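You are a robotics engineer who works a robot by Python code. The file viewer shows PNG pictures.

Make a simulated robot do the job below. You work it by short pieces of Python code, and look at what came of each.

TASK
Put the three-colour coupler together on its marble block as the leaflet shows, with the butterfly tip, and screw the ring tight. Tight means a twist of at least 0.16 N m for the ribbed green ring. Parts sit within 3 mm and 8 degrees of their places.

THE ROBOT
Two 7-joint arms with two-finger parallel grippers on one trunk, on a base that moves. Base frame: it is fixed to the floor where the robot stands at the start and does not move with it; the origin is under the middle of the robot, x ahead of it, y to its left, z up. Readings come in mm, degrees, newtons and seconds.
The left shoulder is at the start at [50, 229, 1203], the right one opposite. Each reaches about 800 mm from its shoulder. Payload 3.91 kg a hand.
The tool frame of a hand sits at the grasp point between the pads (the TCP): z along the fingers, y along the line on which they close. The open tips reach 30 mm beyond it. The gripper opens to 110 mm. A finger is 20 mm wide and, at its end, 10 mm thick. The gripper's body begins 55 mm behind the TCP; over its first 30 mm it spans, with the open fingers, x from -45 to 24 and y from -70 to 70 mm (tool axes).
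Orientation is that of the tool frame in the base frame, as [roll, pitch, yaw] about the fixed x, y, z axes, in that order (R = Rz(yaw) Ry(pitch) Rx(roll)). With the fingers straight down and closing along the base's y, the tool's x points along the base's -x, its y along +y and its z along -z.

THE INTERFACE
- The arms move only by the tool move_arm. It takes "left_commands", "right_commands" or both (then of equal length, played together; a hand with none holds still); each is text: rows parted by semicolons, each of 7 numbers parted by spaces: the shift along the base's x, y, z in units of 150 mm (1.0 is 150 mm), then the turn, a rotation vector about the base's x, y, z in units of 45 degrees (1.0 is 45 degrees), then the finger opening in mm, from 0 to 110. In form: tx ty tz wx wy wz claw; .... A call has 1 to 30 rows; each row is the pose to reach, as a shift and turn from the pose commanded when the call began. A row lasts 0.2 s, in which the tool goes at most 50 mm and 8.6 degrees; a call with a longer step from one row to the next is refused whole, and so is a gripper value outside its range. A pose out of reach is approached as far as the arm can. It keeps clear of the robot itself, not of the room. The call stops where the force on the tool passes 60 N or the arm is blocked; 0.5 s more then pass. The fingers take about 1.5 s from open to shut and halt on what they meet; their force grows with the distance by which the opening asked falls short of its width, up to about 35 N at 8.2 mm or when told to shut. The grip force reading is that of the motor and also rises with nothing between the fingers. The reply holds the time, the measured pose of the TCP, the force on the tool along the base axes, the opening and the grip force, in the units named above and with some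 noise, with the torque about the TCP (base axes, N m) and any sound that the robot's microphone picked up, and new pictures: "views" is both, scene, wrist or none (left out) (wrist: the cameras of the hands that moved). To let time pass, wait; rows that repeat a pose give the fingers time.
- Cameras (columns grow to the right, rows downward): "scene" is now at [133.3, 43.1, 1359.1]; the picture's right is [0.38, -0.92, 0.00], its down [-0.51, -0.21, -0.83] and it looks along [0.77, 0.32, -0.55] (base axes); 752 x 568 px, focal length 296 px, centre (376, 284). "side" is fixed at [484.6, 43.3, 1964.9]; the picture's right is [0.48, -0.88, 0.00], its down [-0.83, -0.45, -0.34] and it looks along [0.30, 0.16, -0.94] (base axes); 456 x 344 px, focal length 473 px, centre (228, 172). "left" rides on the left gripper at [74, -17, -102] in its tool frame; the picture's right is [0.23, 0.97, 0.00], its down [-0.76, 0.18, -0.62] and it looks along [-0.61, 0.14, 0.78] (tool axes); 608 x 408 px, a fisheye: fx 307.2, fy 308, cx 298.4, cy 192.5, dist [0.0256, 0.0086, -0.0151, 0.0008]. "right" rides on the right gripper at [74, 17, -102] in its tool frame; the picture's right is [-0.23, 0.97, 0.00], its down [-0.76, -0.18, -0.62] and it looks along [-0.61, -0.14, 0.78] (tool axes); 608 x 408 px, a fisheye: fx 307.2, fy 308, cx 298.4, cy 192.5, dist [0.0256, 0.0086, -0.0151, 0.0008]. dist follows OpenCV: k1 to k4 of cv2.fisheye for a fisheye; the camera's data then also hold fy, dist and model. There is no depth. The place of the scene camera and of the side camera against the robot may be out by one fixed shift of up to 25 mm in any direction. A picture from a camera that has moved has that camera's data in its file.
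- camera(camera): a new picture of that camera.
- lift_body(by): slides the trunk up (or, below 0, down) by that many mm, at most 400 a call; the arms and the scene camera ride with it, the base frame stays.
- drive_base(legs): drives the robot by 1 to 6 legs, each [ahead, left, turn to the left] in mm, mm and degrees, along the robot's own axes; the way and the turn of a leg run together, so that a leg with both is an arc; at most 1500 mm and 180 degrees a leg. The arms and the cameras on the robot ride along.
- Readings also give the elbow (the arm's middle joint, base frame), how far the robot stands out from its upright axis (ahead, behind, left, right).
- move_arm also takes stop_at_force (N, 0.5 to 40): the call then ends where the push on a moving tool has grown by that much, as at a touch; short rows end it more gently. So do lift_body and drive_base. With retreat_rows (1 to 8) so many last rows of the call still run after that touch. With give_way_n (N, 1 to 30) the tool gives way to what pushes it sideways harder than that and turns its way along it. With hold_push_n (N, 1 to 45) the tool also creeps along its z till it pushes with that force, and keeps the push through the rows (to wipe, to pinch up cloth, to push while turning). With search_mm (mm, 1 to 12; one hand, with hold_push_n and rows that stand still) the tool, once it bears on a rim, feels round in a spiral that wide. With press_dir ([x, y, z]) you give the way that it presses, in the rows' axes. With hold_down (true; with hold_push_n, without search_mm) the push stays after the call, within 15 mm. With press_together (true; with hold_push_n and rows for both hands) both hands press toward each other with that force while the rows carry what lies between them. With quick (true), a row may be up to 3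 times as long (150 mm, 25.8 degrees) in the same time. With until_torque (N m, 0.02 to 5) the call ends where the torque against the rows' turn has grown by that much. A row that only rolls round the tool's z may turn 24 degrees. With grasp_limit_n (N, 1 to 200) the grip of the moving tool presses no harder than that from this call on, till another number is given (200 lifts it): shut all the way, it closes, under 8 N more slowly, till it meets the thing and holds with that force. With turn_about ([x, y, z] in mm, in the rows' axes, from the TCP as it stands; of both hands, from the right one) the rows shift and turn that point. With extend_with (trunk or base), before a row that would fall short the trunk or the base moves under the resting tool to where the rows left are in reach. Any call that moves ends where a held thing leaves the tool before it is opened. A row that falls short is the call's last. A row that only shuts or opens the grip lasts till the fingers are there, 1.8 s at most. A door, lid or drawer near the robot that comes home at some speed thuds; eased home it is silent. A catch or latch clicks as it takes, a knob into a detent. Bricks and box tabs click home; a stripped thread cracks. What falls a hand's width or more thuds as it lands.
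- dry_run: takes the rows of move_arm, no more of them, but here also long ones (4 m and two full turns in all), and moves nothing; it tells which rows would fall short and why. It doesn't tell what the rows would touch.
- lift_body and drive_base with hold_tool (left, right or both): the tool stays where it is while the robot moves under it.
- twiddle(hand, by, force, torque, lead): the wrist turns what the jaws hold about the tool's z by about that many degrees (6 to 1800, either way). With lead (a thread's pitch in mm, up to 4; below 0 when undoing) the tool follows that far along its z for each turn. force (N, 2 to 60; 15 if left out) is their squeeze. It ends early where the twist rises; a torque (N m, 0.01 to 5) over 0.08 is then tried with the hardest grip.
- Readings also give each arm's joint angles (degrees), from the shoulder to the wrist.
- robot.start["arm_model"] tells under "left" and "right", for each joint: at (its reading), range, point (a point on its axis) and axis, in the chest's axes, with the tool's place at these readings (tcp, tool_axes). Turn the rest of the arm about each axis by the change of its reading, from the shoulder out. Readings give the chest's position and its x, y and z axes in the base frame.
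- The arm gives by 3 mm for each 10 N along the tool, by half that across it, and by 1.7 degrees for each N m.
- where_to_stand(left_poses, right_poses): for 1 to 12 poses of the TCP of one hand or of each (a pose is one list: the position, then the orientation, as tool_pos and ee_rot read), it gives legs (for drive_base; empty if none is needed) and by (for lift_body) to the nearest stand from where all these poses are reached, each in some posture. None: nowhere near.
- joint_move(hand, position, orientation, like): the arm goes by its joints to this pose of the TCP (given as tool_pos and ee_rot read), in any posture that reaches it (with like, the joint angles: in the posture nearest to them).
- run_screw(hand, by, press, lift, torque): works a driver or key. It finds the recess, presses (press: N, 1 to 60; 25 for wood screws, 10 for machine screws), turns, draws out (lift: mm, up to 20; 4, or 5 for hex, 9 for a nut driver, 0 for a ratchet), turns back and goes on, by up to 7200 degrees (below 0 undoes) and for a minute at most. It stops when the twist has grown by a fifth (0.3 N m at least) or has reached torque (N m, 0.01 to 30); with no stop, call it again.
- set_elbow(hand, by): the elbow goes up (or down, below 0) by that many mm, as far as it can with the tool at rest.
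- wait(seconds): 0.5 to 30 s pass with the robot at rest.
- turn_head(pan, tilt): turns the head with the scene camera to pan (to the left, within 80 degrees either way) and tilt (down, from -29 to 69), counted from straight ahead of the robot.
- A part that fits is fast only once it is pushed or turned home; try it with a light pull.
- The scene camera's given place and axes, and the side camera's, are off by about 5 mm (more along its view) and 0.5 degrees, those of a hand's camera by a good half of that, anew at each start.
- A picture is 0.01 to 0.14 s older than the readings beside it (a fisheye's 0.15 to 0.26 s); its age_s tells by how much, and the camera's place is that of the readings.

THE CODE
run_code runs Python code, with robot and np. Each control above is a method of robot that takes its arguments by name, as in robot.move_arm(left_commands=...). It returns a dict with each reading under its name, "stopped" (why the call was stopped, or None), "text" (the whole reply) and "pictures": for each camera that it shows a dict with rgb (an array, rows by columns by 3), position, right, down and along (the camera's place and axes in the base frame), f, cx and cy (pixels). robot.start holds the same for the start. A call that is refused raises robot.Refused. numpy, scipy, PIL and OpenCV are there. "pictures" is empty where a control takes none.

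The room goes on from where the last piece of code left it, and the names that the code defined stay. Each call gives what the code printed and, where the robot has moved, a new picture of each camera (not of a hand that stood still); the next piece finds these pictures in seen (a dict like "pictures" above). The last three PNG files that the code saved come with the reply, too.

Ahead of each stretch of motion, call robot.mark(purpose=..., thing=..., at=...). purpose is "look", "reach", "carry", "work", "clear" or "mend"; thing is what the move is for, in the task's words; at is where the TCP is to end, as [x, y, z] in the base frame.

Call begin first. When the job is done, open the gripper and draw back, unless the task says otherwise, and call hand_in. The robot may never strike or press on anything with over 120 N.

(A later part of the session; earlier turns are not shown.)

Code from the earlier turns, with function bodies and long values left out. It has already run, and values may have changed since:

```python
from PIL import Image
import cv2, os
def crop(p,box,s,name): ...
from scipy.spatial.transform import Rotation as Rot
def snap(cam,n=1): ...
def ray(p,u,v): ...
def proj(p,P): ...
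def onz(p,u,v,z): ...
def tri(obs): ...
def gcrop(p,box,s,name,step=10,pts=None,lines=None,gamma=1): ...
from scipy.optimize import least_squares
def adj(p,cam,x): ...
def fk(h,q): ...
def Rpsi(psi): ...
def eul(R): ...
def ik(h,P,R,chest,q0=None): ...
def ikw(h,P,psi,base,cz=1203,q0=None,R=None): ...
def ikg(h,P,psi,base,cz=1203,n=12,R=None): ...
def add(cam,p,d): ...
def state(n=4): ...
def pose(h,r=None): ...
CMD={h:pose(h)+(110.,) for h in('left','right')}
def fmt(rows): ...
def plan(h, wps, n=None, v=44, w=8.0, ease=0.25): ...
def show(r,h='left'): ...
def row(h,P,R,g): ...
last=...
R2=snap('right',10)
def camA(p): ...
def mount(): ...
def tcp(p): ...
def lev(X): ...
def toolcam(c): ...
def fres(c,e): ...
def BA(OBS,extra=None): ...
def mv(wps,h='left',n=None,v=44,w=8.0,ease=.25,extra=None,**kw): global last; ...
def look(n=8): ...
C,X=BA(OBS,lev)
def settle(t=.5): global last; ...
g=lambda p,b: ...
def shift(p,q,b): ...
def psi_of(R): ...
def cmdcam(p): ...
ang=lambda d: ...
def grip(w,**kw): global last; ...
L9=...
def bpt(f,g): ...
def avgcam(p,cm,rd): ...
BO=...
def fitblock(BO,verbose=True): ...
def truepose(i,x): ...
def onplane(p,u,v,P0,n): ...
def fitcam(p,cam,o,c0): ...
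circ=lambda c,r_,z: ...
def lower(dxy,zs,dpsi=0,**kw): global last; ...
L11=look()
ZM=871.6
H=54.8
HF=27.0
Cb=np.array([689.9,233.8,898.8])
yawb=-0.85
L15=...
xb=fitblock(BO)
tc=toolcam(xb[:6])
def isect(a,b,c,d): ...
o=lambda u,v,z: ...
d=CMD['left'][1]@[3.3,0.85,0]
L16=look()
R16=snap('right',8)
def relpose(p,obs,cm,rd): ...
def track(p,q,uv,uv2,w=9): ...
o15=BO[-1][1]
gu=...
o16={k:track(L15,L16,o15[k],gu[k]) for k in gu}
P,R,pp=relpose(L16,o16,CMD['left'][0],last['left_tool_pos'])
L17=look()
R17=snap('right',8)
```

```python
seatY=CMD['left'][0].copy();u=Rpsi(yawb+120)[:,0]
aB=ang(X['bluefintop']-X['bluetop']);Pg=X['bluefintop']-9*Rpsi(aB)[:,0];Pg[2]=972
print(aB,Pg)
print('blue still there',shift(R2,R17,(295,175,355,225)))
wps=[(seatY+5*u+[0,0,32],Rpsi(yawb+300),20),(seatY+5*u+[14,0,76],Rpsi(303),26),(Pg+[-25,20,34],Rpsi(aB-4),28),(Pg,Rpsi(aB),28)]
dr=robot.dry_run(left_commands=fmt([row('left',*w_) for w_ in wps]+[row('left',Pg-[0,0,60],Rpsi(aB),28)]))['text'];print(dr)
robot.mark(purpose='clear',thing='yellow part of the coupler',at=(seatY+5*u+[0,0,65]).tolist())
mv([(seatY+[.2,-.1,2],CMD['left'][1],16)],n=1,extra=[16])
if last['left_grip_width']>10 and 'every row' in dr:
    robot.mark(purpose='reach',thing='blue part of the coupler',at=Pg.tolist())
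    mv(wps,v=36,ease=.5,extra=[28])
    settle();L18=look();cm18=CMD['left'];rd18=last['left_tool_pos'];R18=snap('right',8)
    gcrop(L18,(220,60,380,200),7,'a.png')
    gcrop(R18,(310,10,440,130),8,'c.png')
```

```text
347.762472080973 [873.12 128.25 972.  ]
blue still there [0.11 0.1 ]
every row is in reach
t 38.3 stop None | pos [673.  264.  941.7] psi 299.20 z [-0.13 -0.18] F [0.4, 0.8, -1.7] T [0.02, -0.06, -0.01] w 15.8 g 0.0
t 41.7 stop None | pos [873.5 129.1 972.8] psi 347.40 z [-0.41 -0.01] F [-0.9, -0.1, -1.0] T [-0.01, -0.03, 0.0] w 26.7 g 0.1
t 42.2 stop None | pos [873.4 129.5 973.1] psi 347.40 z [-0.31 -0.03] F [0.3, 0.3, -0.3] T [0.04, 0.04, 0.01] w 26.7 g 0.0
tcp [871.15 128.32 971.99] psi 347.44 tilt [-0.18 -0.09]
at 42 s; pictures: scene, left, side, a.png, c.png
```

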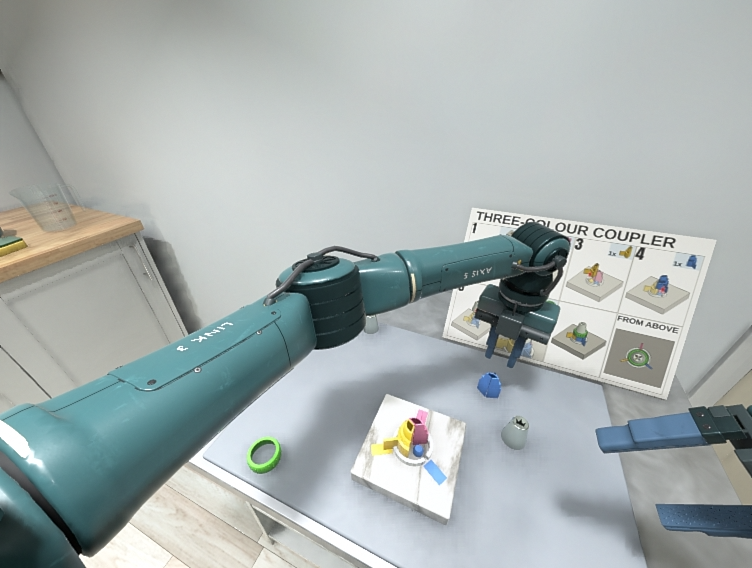

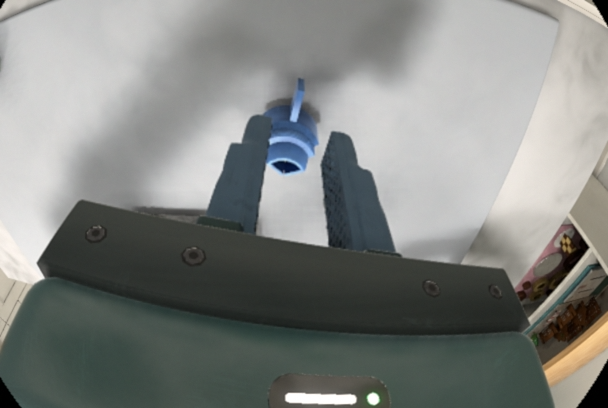

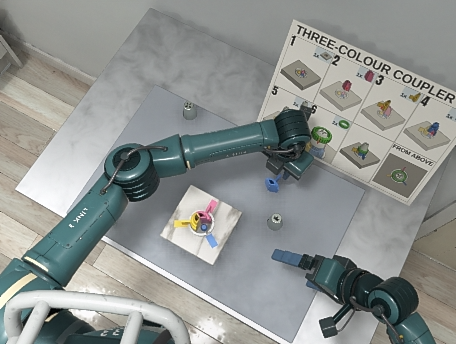

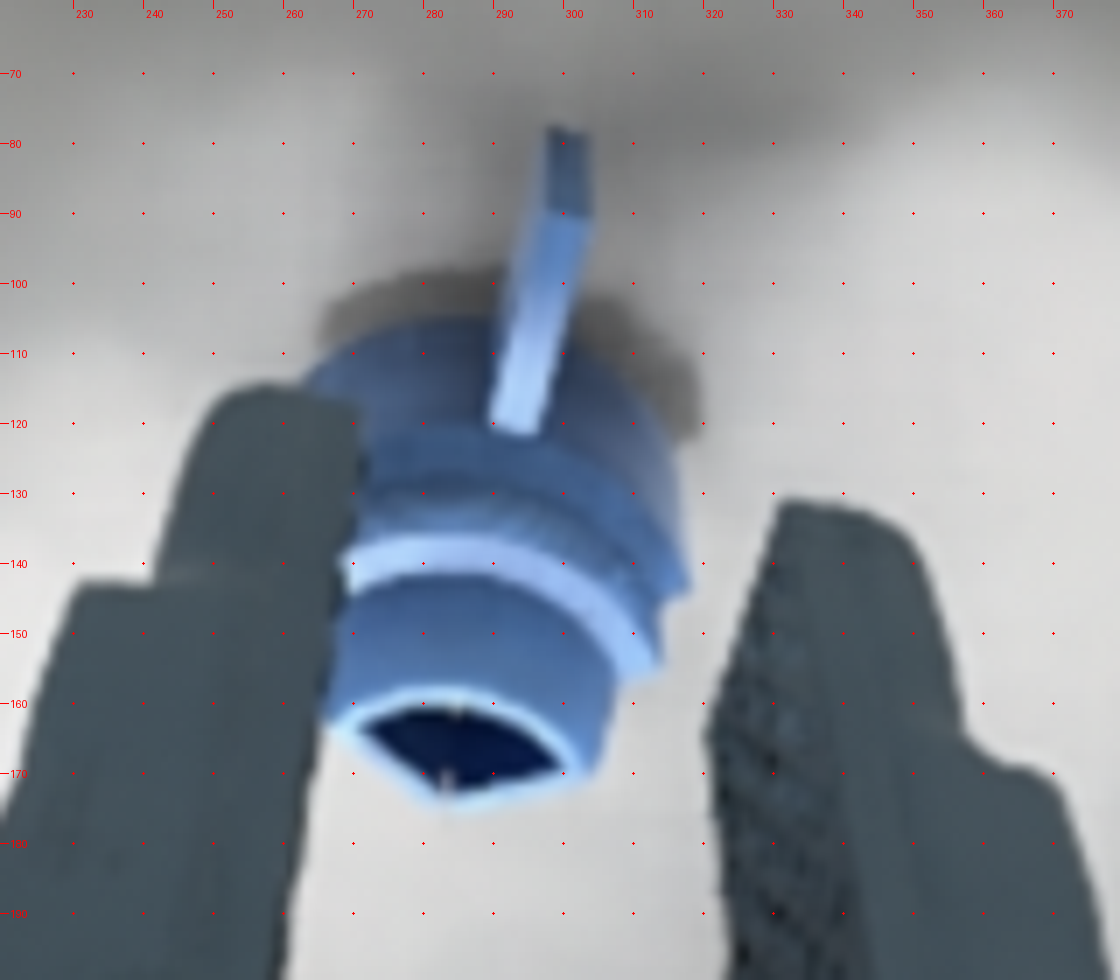

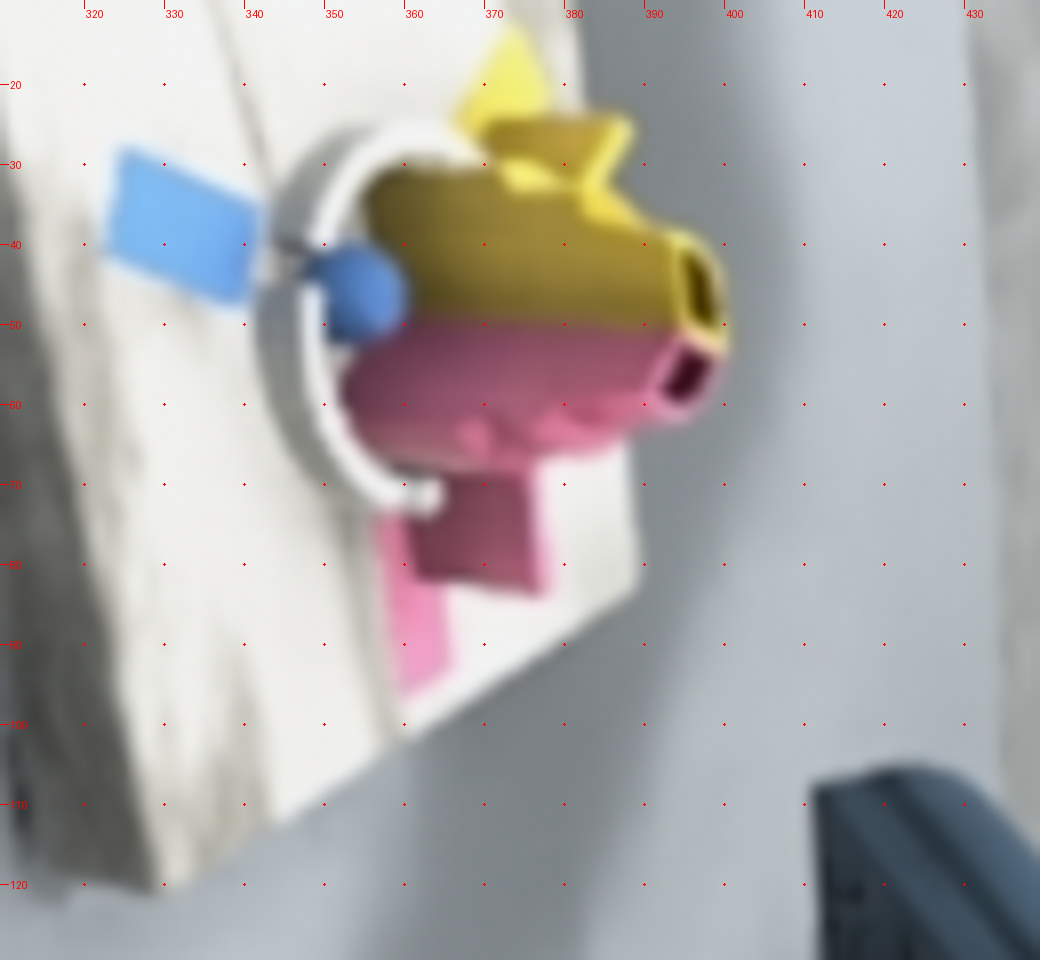

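```python
zT=972.4
E=o(301,90,zT-ZM-HF);Rt=o(292.7,121.3,zT-ZM-HF);Ap=o(283.3,176,zT-ZM-H);c1=o(265.7,162.8,zT-ZM-H);c2=o(304.6,170.7,zT-ZM-H)
print(E,Rt,Ap,c1,c2,ang(E-Rt),ang(E-Ap),ang(E-(c1+c2)/2),np.linalg.norm((Ap-E)[:2]))
P,R,_=CMD['left'];a=ang(R@(E-(c1+c2+2*Ap)/4))
Pg=P+R@E-9.2*Rpsi(a)[:,0];Pg[2]=913.5;print(Pg,a)
robot.mark(purpose='reach',thing='blue part of the coupler',at=Pg.tolist())
mv([(Pg+[0,0,28],Rpsi(a),22),(Pg,Rpsi(a),18)],v=22,ease=.5,extra=[18])
L19=look()
gcrop(L19,(200,80,380,250),6,'a.png')
```

```text
[10.46 -0.35 73.8 ] [-10.66  -0.48  73.8 ] [-32.89  -0.49  46.  ] [-26.21 -12.07  46.  ] [-26.37  10.63  46.  ] 0.3394227279792802 0.18883497516891076 0.57885928762485 43.3527032029393
[874.44 128.38 913.5 ] 347.3946861483058
t 43.3 stop None | pos [874.1 127.8 913.9] psi 347.40 z [-0.31 -0.03] F [1.0, -0.1, -0.1] T [-0.02, 0.0, 0.02] w 19.4 g 0.2
tcp [872.27 125.97 914.23] psi 347.51 tilt [-0.28  0.05]
at 43 s; pictures: scene, left, side, a.png
```

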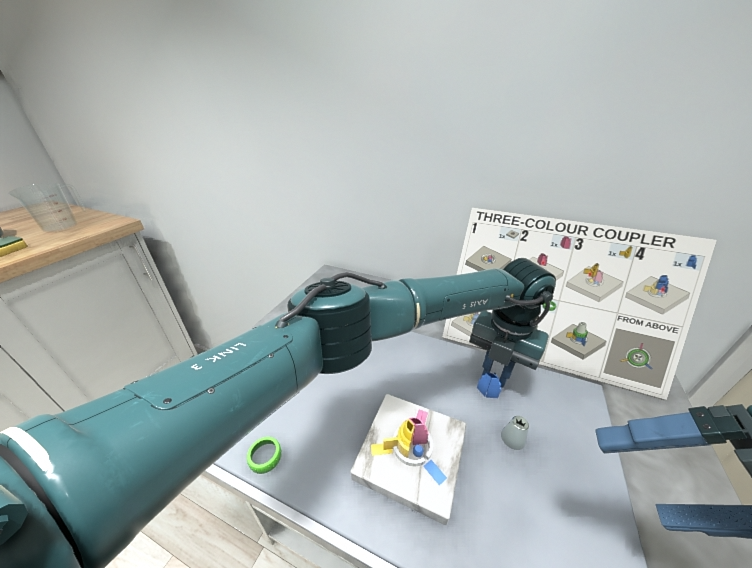

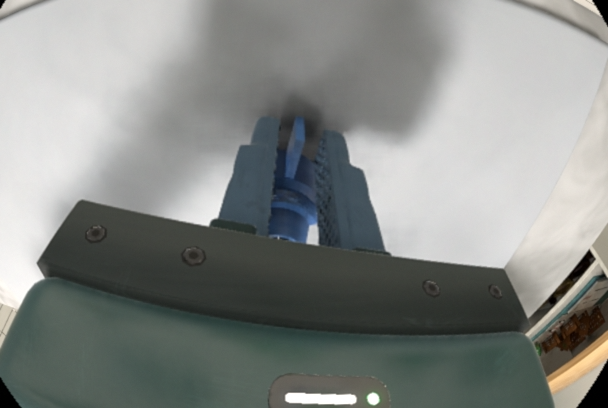

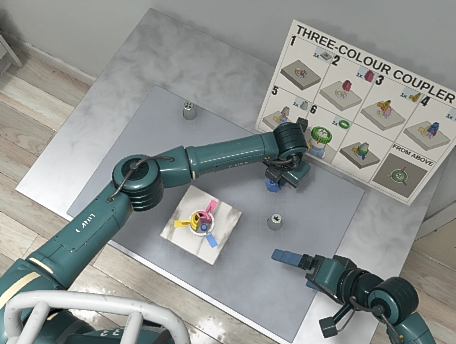

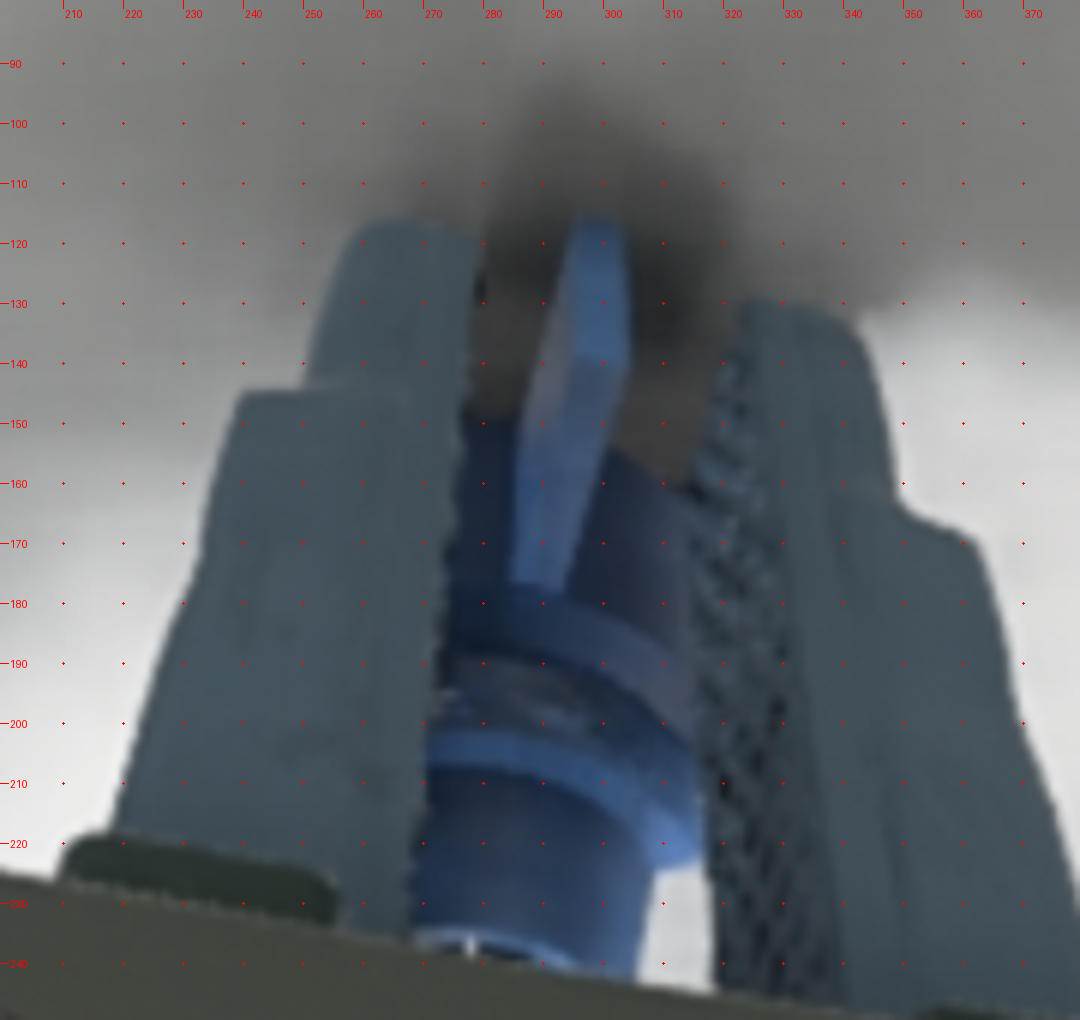

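```python
grip(0)
L20=look()
if 1<last['left_grip_width']<6:
    u=Rpsi(yawb+240)[:,0]
    Pt=Cb+(34.3+4)*u;Pt[2]=957
    robot.mark(purpose='carry',thing='blue part of the coupler',at=[*(Cb+34.3*u)[:2],940.5])
    mv([(CMD['left'][0]+[-5,0,48],Rpsi(342),0),(np.array([755,140,978.]),Rpsi(288),0),(Pt+32*u+[0,0,9],Rpsi(yawb+244),0),(Pt,Rpsi(yawb+240),0)],v=28,ease=.4,extra=[0])
    settle()
    L21=look();cm21=CMD['left'];rd21=last['left_tool_pos'];R21=snap('right',8)
    gcrop(L21,(180,40,420,250),5.5,'b.png')
    gcrop(R21,(310,0,440,120),8,'c.png')
    print(shift(L20,L21,(292,125,312,150)))
```

```text
t 44.1 stop None | pos [874.2 128.1 913.7] psi 347.40 z [-0.31 -0.03] F [-0.2, 0.3, 0.1] T [-0.02, 0.02, 0.01] w 2.7 g 35.2
tcp [872.29 126.27 914.11] psi 347.52 tilt [-0.27  0.06]
t 48.7 stop None | pos [671.4 201.9 955.2] psi 239.10 z [-0.36 -0.02] F [0.3, 0.8, 0.1] T [0.02, -0.03, -0.02] w 2.7 g 34.7
t 49.2 stop None | pos [671.3 201.5 955.4] psi 239.10 z [-0.31  0.07] F [0.0, -0.8, -0.2] T [-0.01, -0.01, 0.02] w 2.7 g 34.9
tcp [670.45 201.99 954.83] psi 239.10 tilt [-0.21 -0.02]
Traceback (most recent call last):
  File "code40", line 13, in <module>
    print(shift(L20,L21,(292,125,312,150)))
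          ~~~~~^^^^^^^^^^^^^^^^^^^^^^^^^^^
  File "code24", line 10, in shift
    cc,W=cv2.findTransformECC(g(p,b),g(q,b),W,cv2.MOTION_TRANSLATION,(3,200,1e-6),None,3);return W[:,2]
         ~~~~~~~~~~~~~~~~~~~~^^^^^^^^^^^^^^^^^^^^^^^^^^^^^^^^^^^^^^^^^^^^^^^^^^^^^^^^^^^^
cv2.error: OpenCV(4.12.0) /io/opencv/modules/video/src/ecc.cpp:574: error: (-7:Iterations do not converge) NaN encountered. in function 'findTransformECC'
at 49 s; pictures: scene, left, side, b.png, c.png
```

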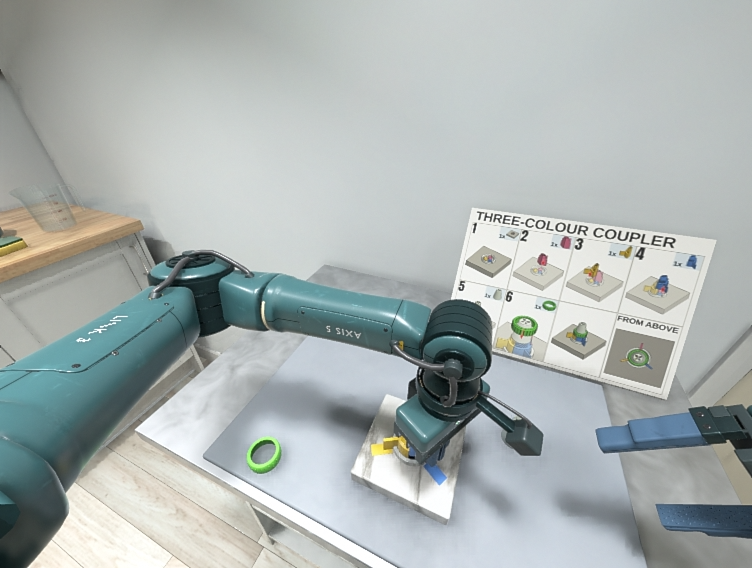

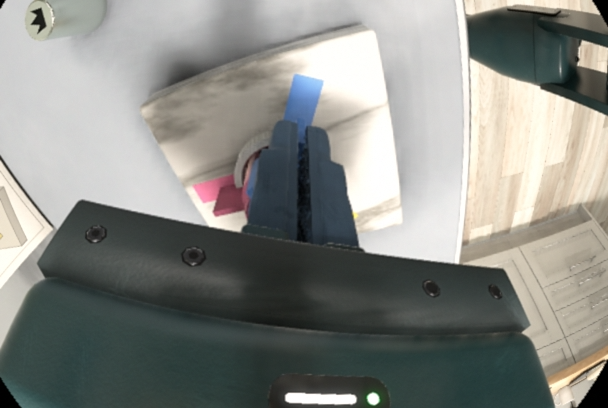

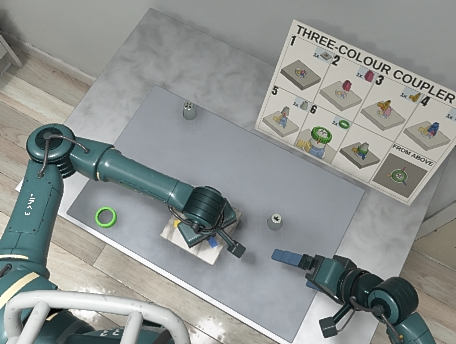

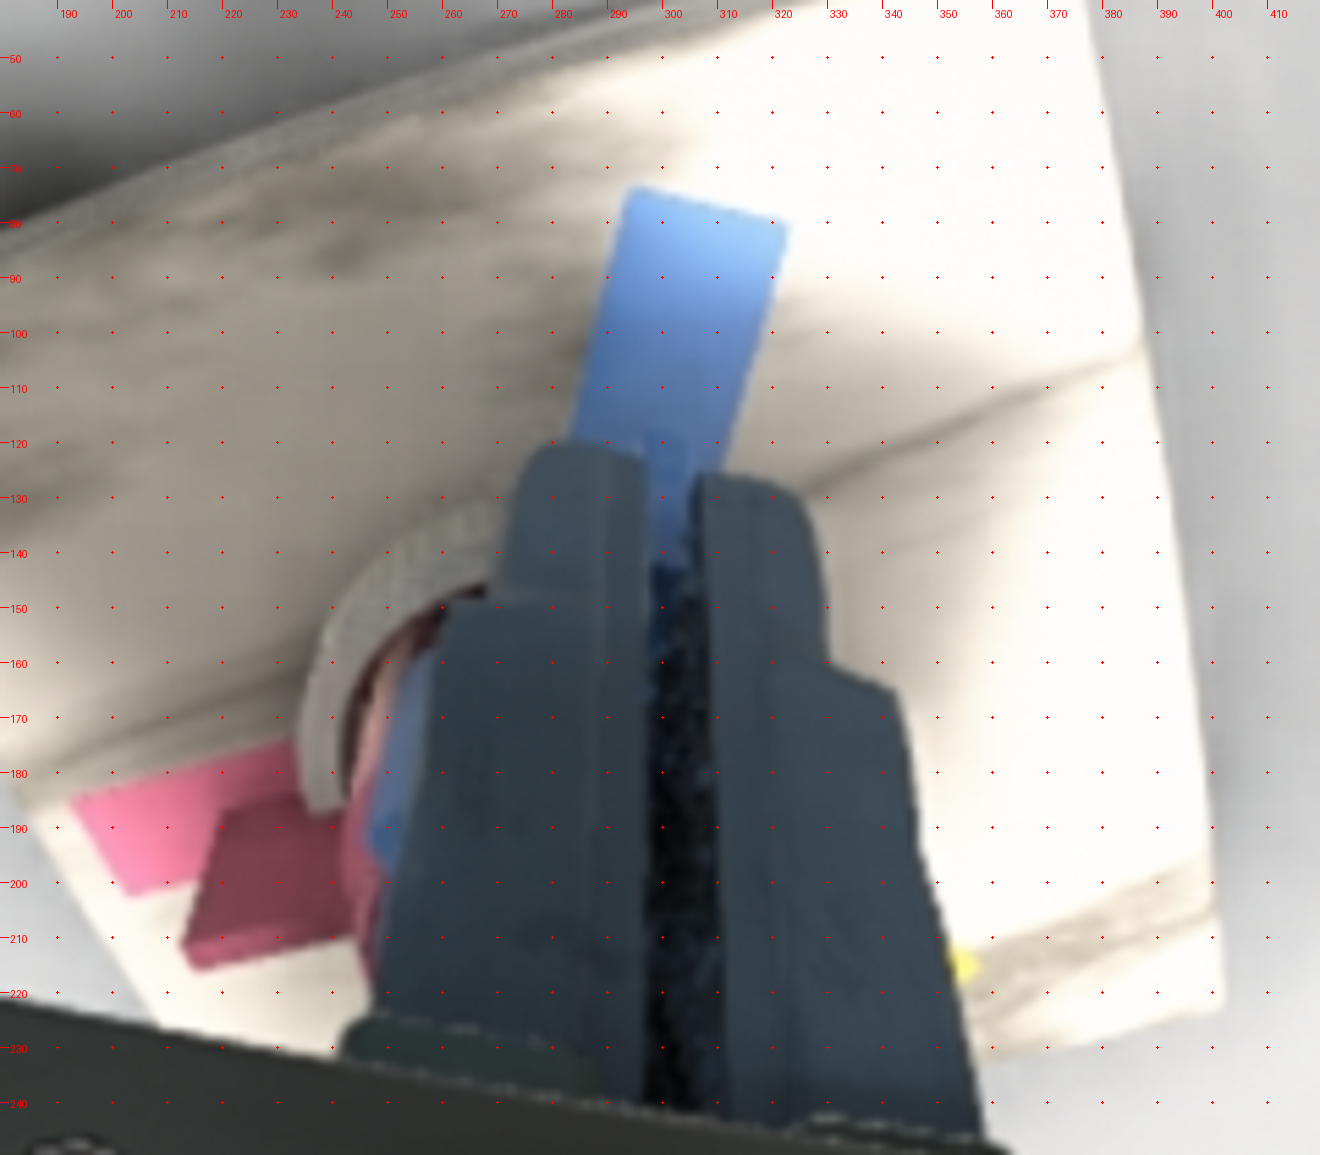

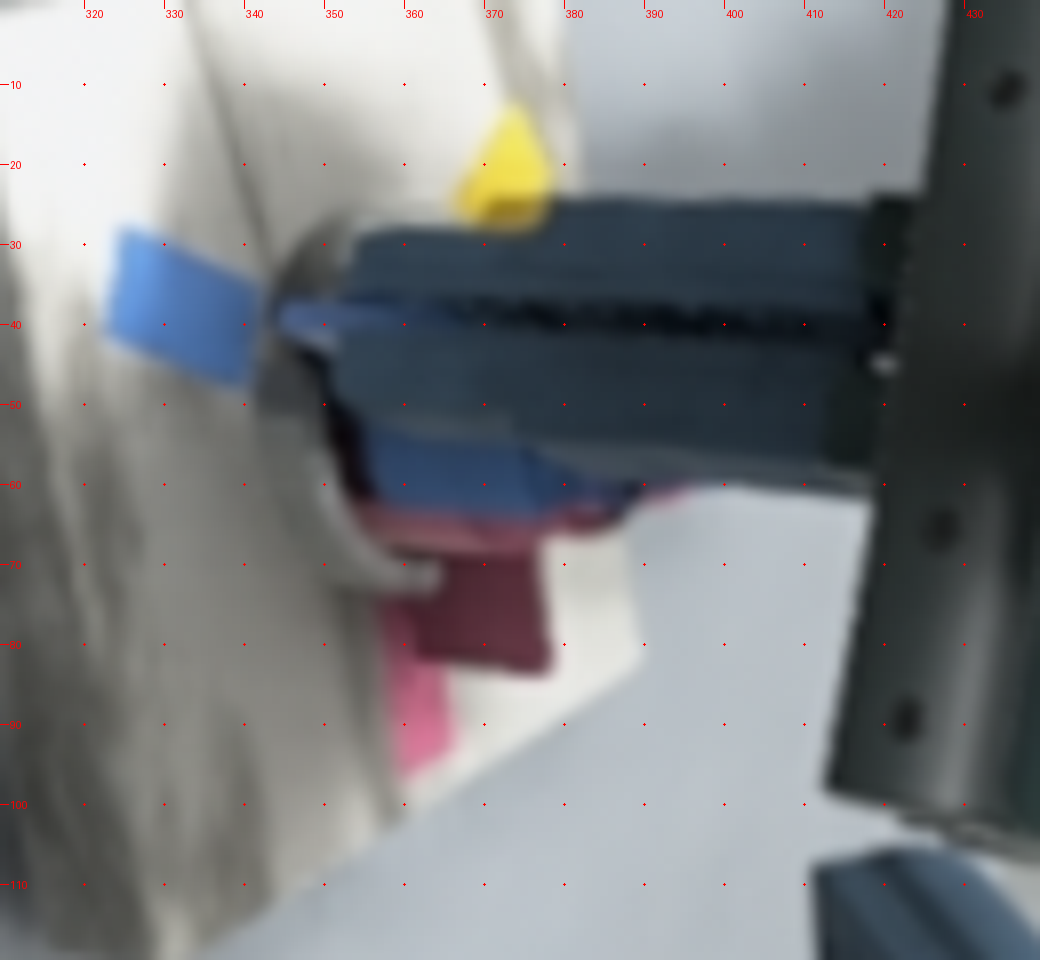

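```python
P,R,pp=relpose(L21,{('mo','b',1):(293.7,73),('mo','b',-1):(323.3,80),('mo','p',-1):(192,184.7),('mo','p',1):(203.3,203),('mo','y',1):(358.5,215.3),('c',-1,1):(403,223)},cm21[0],rd21)
print(P,psi_of(R),R[:2,2]*57.3,'centre in tool',R.T@(xb[15:18]-P),R.T@(xb[15:18]+[0,0,15]-P))
P_,R_,_=relpose(L11,{('mo','p',1):(295.4,74.8),('mo','p',-1):(328.2,82.6),('mo','b',1):(362.3,227)},[723.6,233.6,941],[722.6,233.9,941.6])
print('pink seated: centre in tool',R_.T@(xb[15:18]-P_),psi_of(R_))
print('pink fin end',o(302,137,15.3),o(301.5,113,39.6),'corner',o(246,187,15.3))
print('blue fin end',o(301,142.5,15.0),o(300.5,118,39.3),'corner',o(245.2,191.5,15.0))
a=gcrop(L21,(235,105,320,205),7,None,gamma=.7);b=gcrop(L9,(235,105,320,205),7,None,gamma=.7);c=gcrop(L20,(235,105,320,205),7,None,gamma=.7)
im=Image.new('RGB',(595*3,700));im.paste(a,(0,0));im.paste(b,(595,0));im.paste(c,(1190,0));im.save('c.png')
```

```text
fit [-0.06 -0.17  0.06  0.01 -0.05  0.04] 1.2265067153853693
[670.8  201.31 955.58] 239.03930052853443 [-0.19 -0.04] centre in tool [-37.18   0.5   56.89] [-37.14   0.54  41.89]
fit [ 0.03 -0.44  0.35  0.02  0.04 -0.06] 1.3748232660555004
pink seated: centre in tool [-33.46   0.36  41.85] 359.1718620517865
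pink fin end [10.64 -0.25 15.3 ] [10.82 -0.36 39.6 ] corner [-21.34 -19.74  15.3 ]
blue fin end [ 8.12 -0.07 15.  ] [ 8.22 -0.23 39.3 ] corner [-23.91 -19.76  15.  ]
at 49 s; pictures: c.png
```

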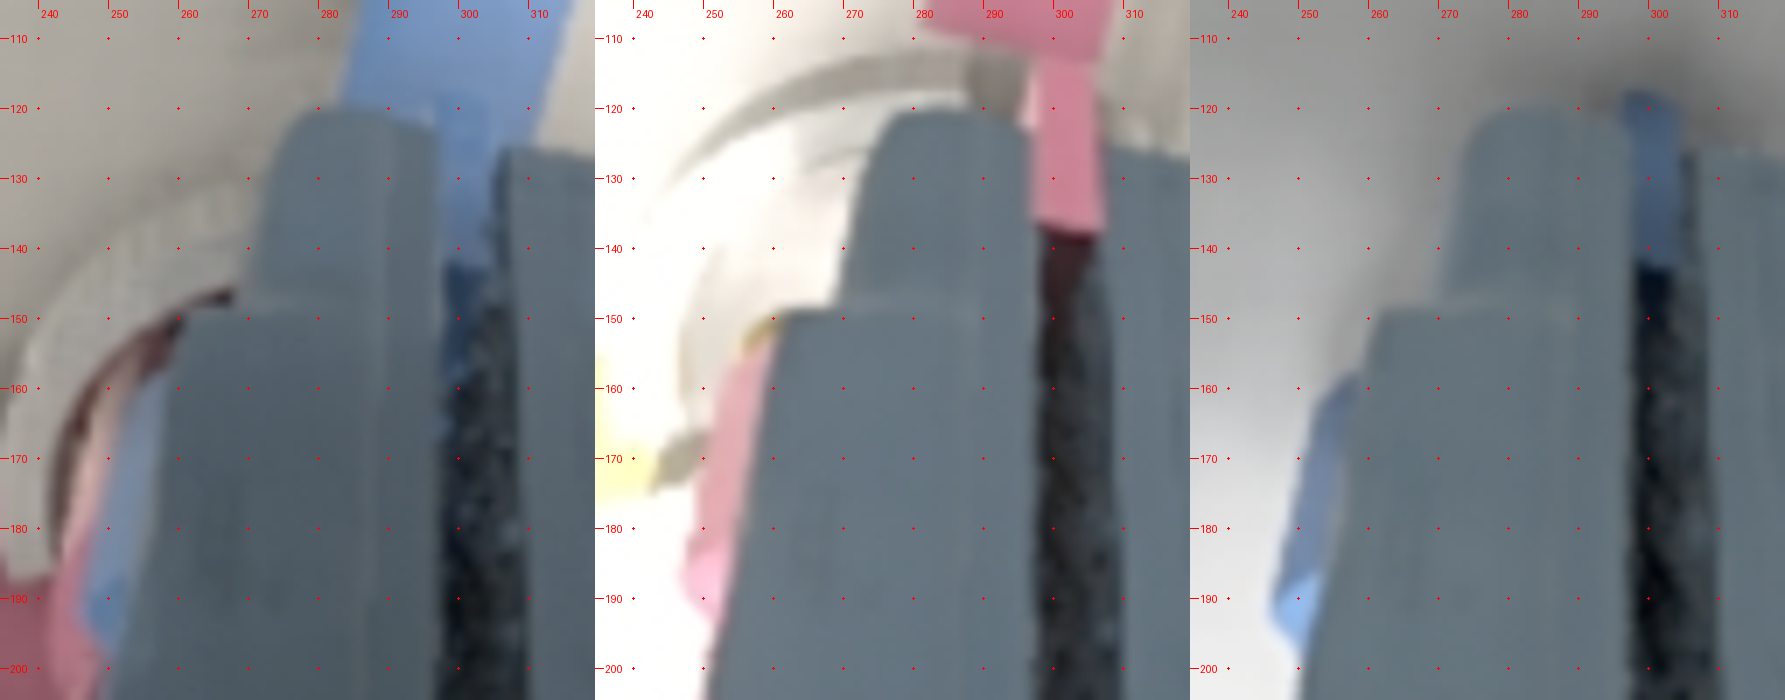

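```python
d=CMD['left'][1]@[-1.5,0.1,0]
robot.mark(purpose='carry',thing='blue part of the coupler',at=[*(CMD['left'][0]+d)[:2],940.5])
lower(d[:2],[956,954.5,952.5,950.8,949.2,947.5,945.7,944,942.3,941,940,939,939,939],stop_at_force=8)
L22=look();R22=snap('right',8)
gcrop(L22,(180,40,420,250),5,'b.png')
gcrop(R22,(310,0,440,120),8,'c.png')
```

```text
t 50.8 stop stopped in row 5 (left hand): the force on the tool changed by as much as was asked; the commanded pose now lies on the row's line, as far along as the tool got | pos [671.3 202.4 954.8] psi 239.00 z [0.24 0.21] F [0.2, 0.7, -0.1] T [0.0, -0.03, 0.01] w 2.7 g 35.2
tcp [670.51 201.63 954.72] psi 239.11 tilt [0.22 0.22]
at 51 s; pictures: scene, side, b.png, c.png
```

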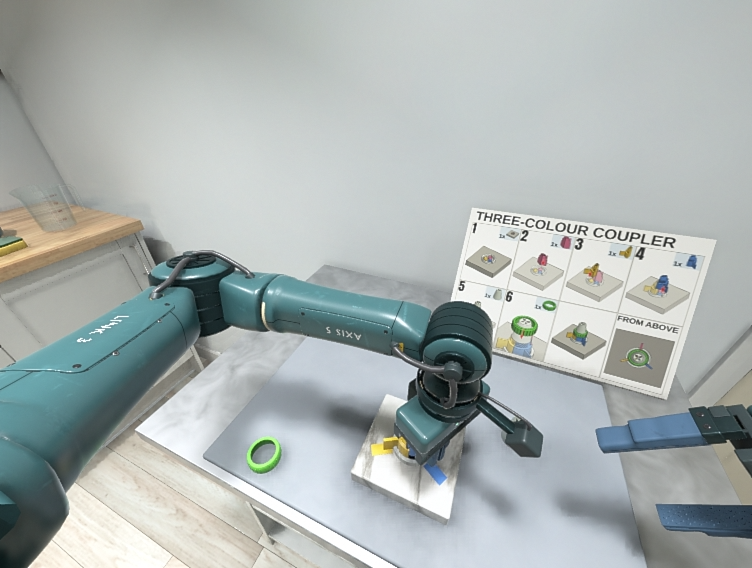

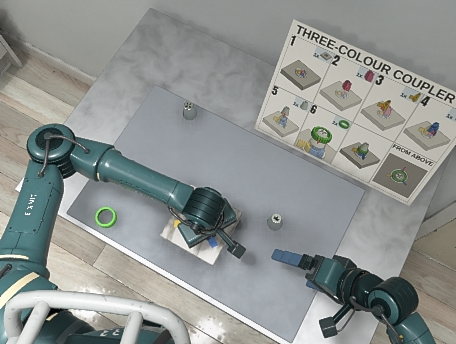

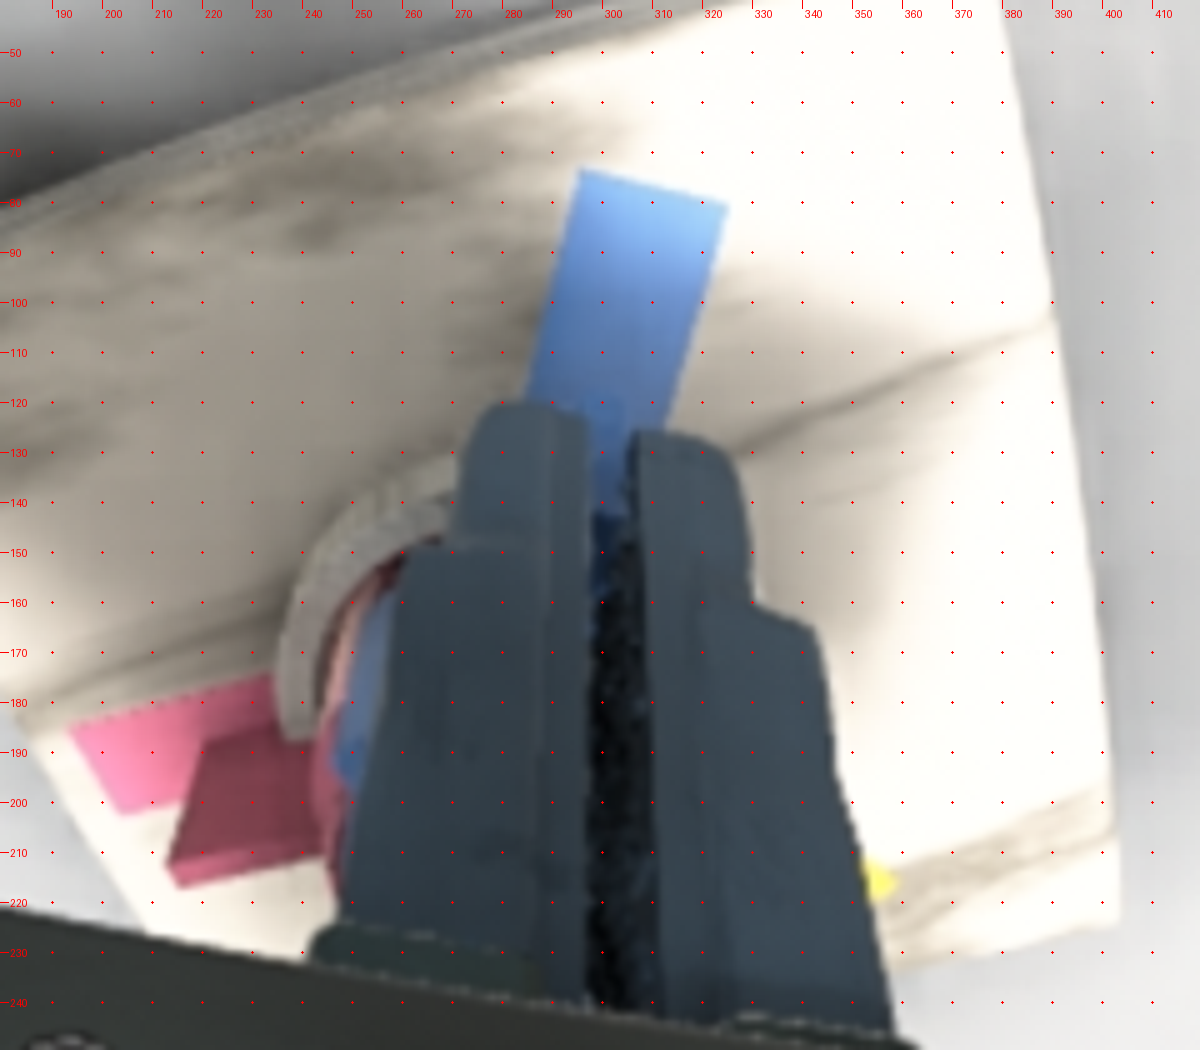

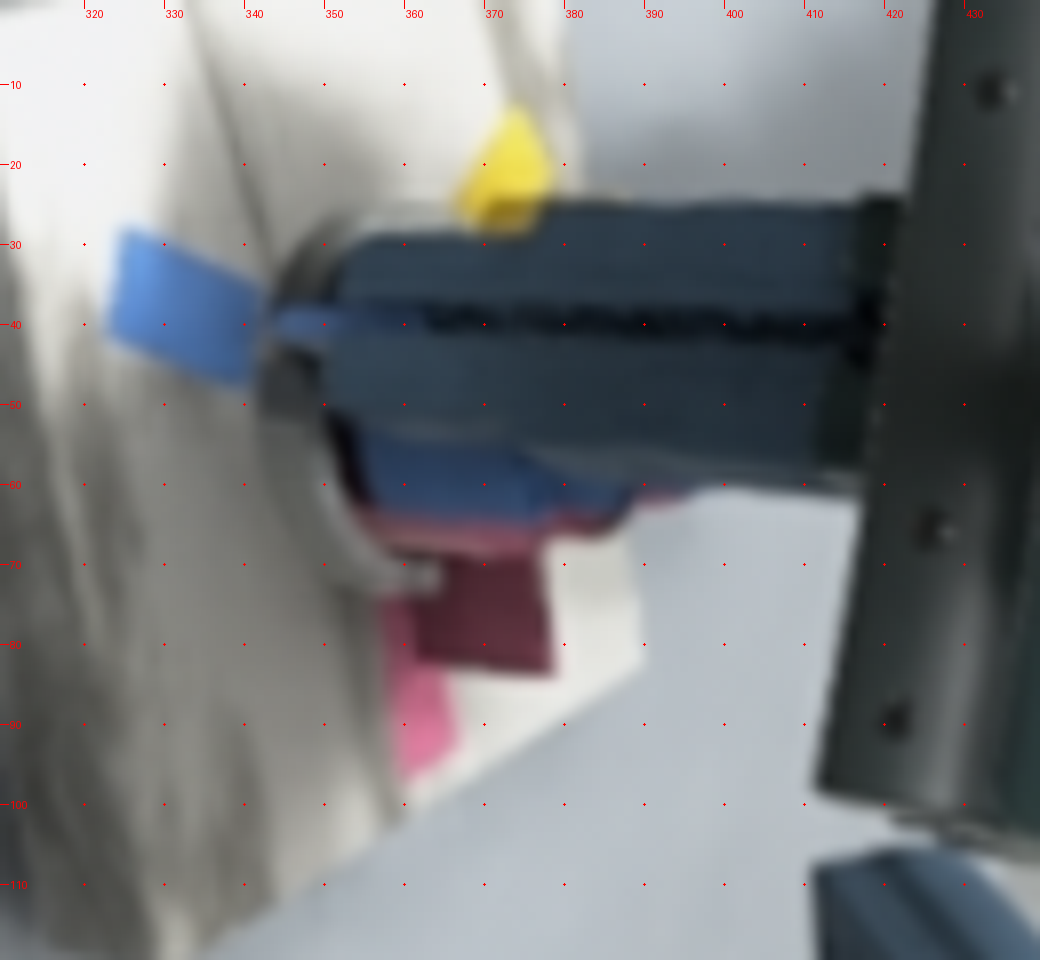

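```python
o21={('mo','b',1):(293.7,73),('mo','b',-1):(323.3,80),('mo','p',-1):(192,184.7),('mo','p',1):(203.3,203),('c',-1,1):(403,223)}
def bluepose(Lx,guess=None):
    ob={k:track(L21,Lx,v,(guess or o21)[k],w=7) for k,v in o21.items()};print(np.array(list(ob.values())).T)
    P,R,pp=relpose(Lx,ob,last['left_tool_pos'],last['left_tool_pos'])
    Rr=Rot.from_euler('z',-239.2,degrees=True)
    print(P,psi_of(R),'radial,tangential,z: axis top',Rr.apply(P+R@[-36,.4,-13]-xb[15:18]),'bottom',Rr.apply(P+R@[-36,.4,41.7]-xb[15:18]))
    return P,R
bluepose(L22)
print('pink fin moved',shift(R18,R22,(368,70,384,90)),shift(R21,R22,(368,70,384,90)),'block',shift(R21,R22,(318,22,340,50)))
sc22=snap('scene',8);gcrop(sc22,(365,415,455,490),11,'a.png')
```

```text
[[295.44 325.16 192.91 204.15 404.65]
 [ 73.01  80.14 184.66 203.11 223.93]]
fit [-0.44 -0.76 -0.42  0.02 -0.03  0.03] 1.2384396886429982
[671.25 201.14 954.6 ] 239.06119253423378 radial,tangential,z: axis top [ 1.03  0.69 69.17] bottom [ 0.76  0.77 14.47]
pink fin moved [1.24 0.35] [0.15 0.08] block [0.33 0.17]
at 51 s; pictures: a.png
```

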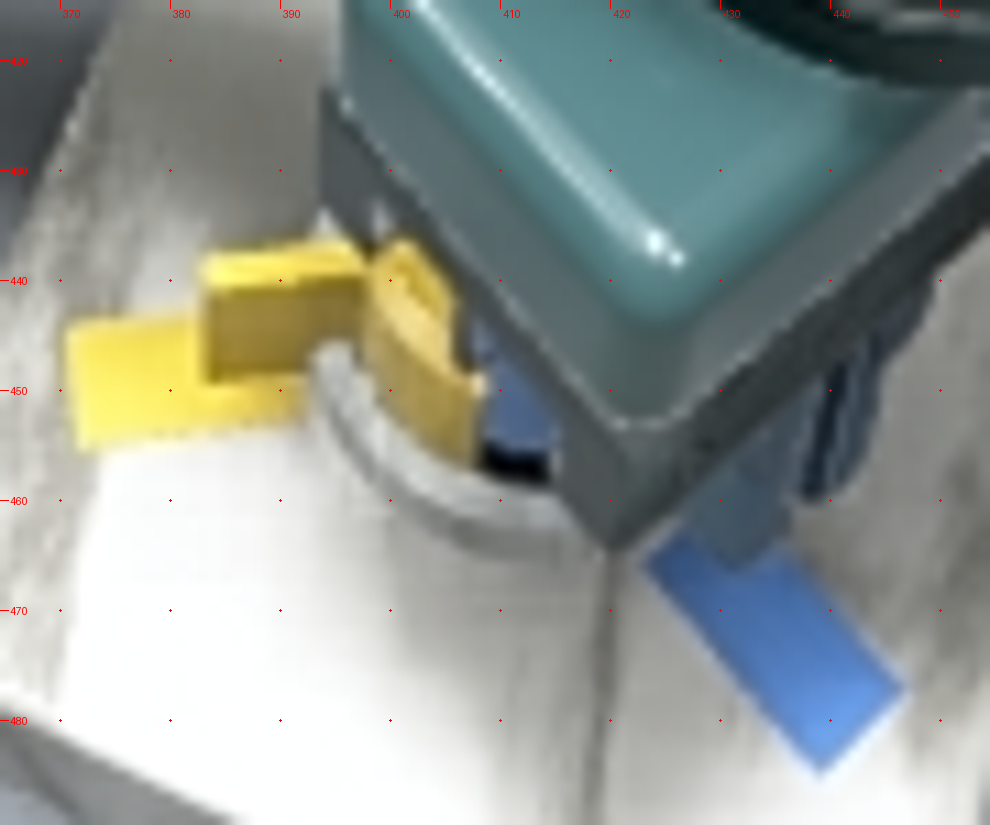

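```python
ur=Rpsi(239.2)[:,0];ut=Rpsi(329.2)[:,0]
def rel(steps,**kw):
    global last
    P0,R0_,g=CMD['left']
    last=robot.move_arm(left_commands=fmt([[*(np.array(s_)/150),0,0,0,g] for s_ in steps]),**kw)
    CMD['left']=((P0+steps[-1]) if not last['stopped'] else np.array(last['left_tool_pos']),R0_,g);show(last)
robot.mark(purpose='carry',thing='blue part of the coupler',at=[671,202.5,940.5])
d=0.4*ur-0.8*ut
rel([d+[0,0,0],d+[0,0,-.5],d+[0,0,-2],d+[0,0,-3.5],d+[0,0,-3.5],d+[0,0,-3.5]],stop_at_force=5)
L23=look();bluepose(L23)
```

```text
t 52.1 stop None | pos [669.7 202.2 950.8] psi 239.10 z [-0.17  0.1 ] F [-1.0, -0.1, 2.6] T [0.11, -0.03, 0.05] w 2.7 g 35.5
tcp [669.64 202.24 952.76] psi 239.17 tilt [-0.23  0.16]
[[292.05 322.33 189.06 200.51 403.7 ]
 [ 73.21  80.36 186.65 205.43 225.71]]
fit [-0.45  0.55 -0.3  -0.   -0.04  0.03] 1.3279337709917627
[670.27 202.29 952.04] 239.11207340493348 radial,tangential,z: axis top [ 0.49 -0.7  66.45] bottom [ 0.46 -0.95 11.75]
at 52 s; pictures: scene, side
```

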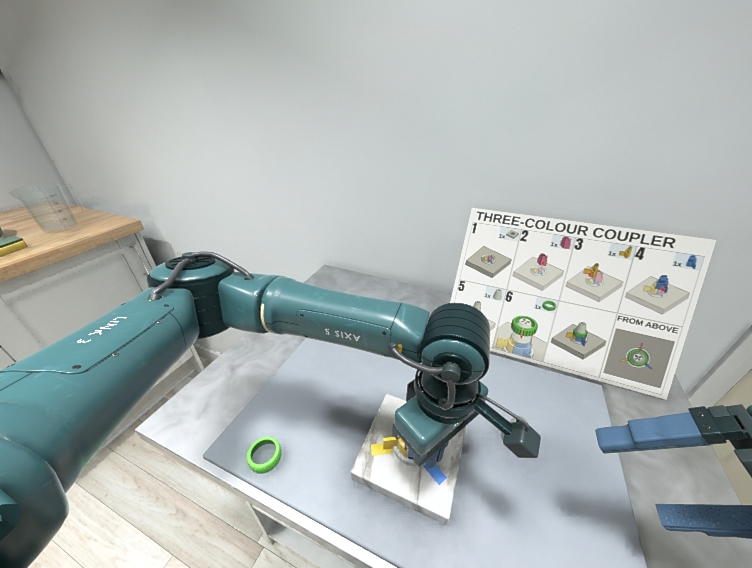

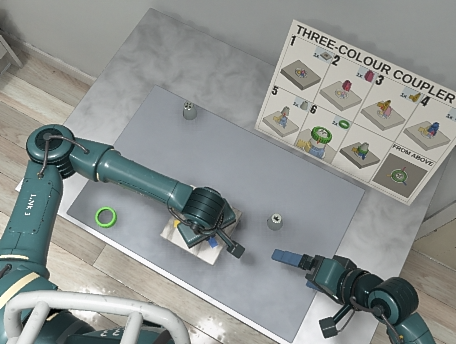

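```python
R23=snap('right',10);sc23=snap('scene',10)
def tile(ims,name):
    im=Image.new('RGB',(sum(i.width for i in ims),max(i.height for i in ims)));x=0
    for i in ims: im.paste(i,(x,0));x+=i.width
    im.save(name)
tile([gcrop(q,(195,125,280,228),7,None,gamma=.7) for q in(L21,L22,L23)],'a.png')
tile([gcrop(q,(335,15,405,95),7,None,gamma=.7) for q in(R18,R22,R23)],'b.png')
tile([gcrop(q,(375,425,440,475),10,None,gamma=.7) for q in(sc22,sc23)],'c.png')
```

```text
at 52 s; pictures: a.png, b.png, c.png
```

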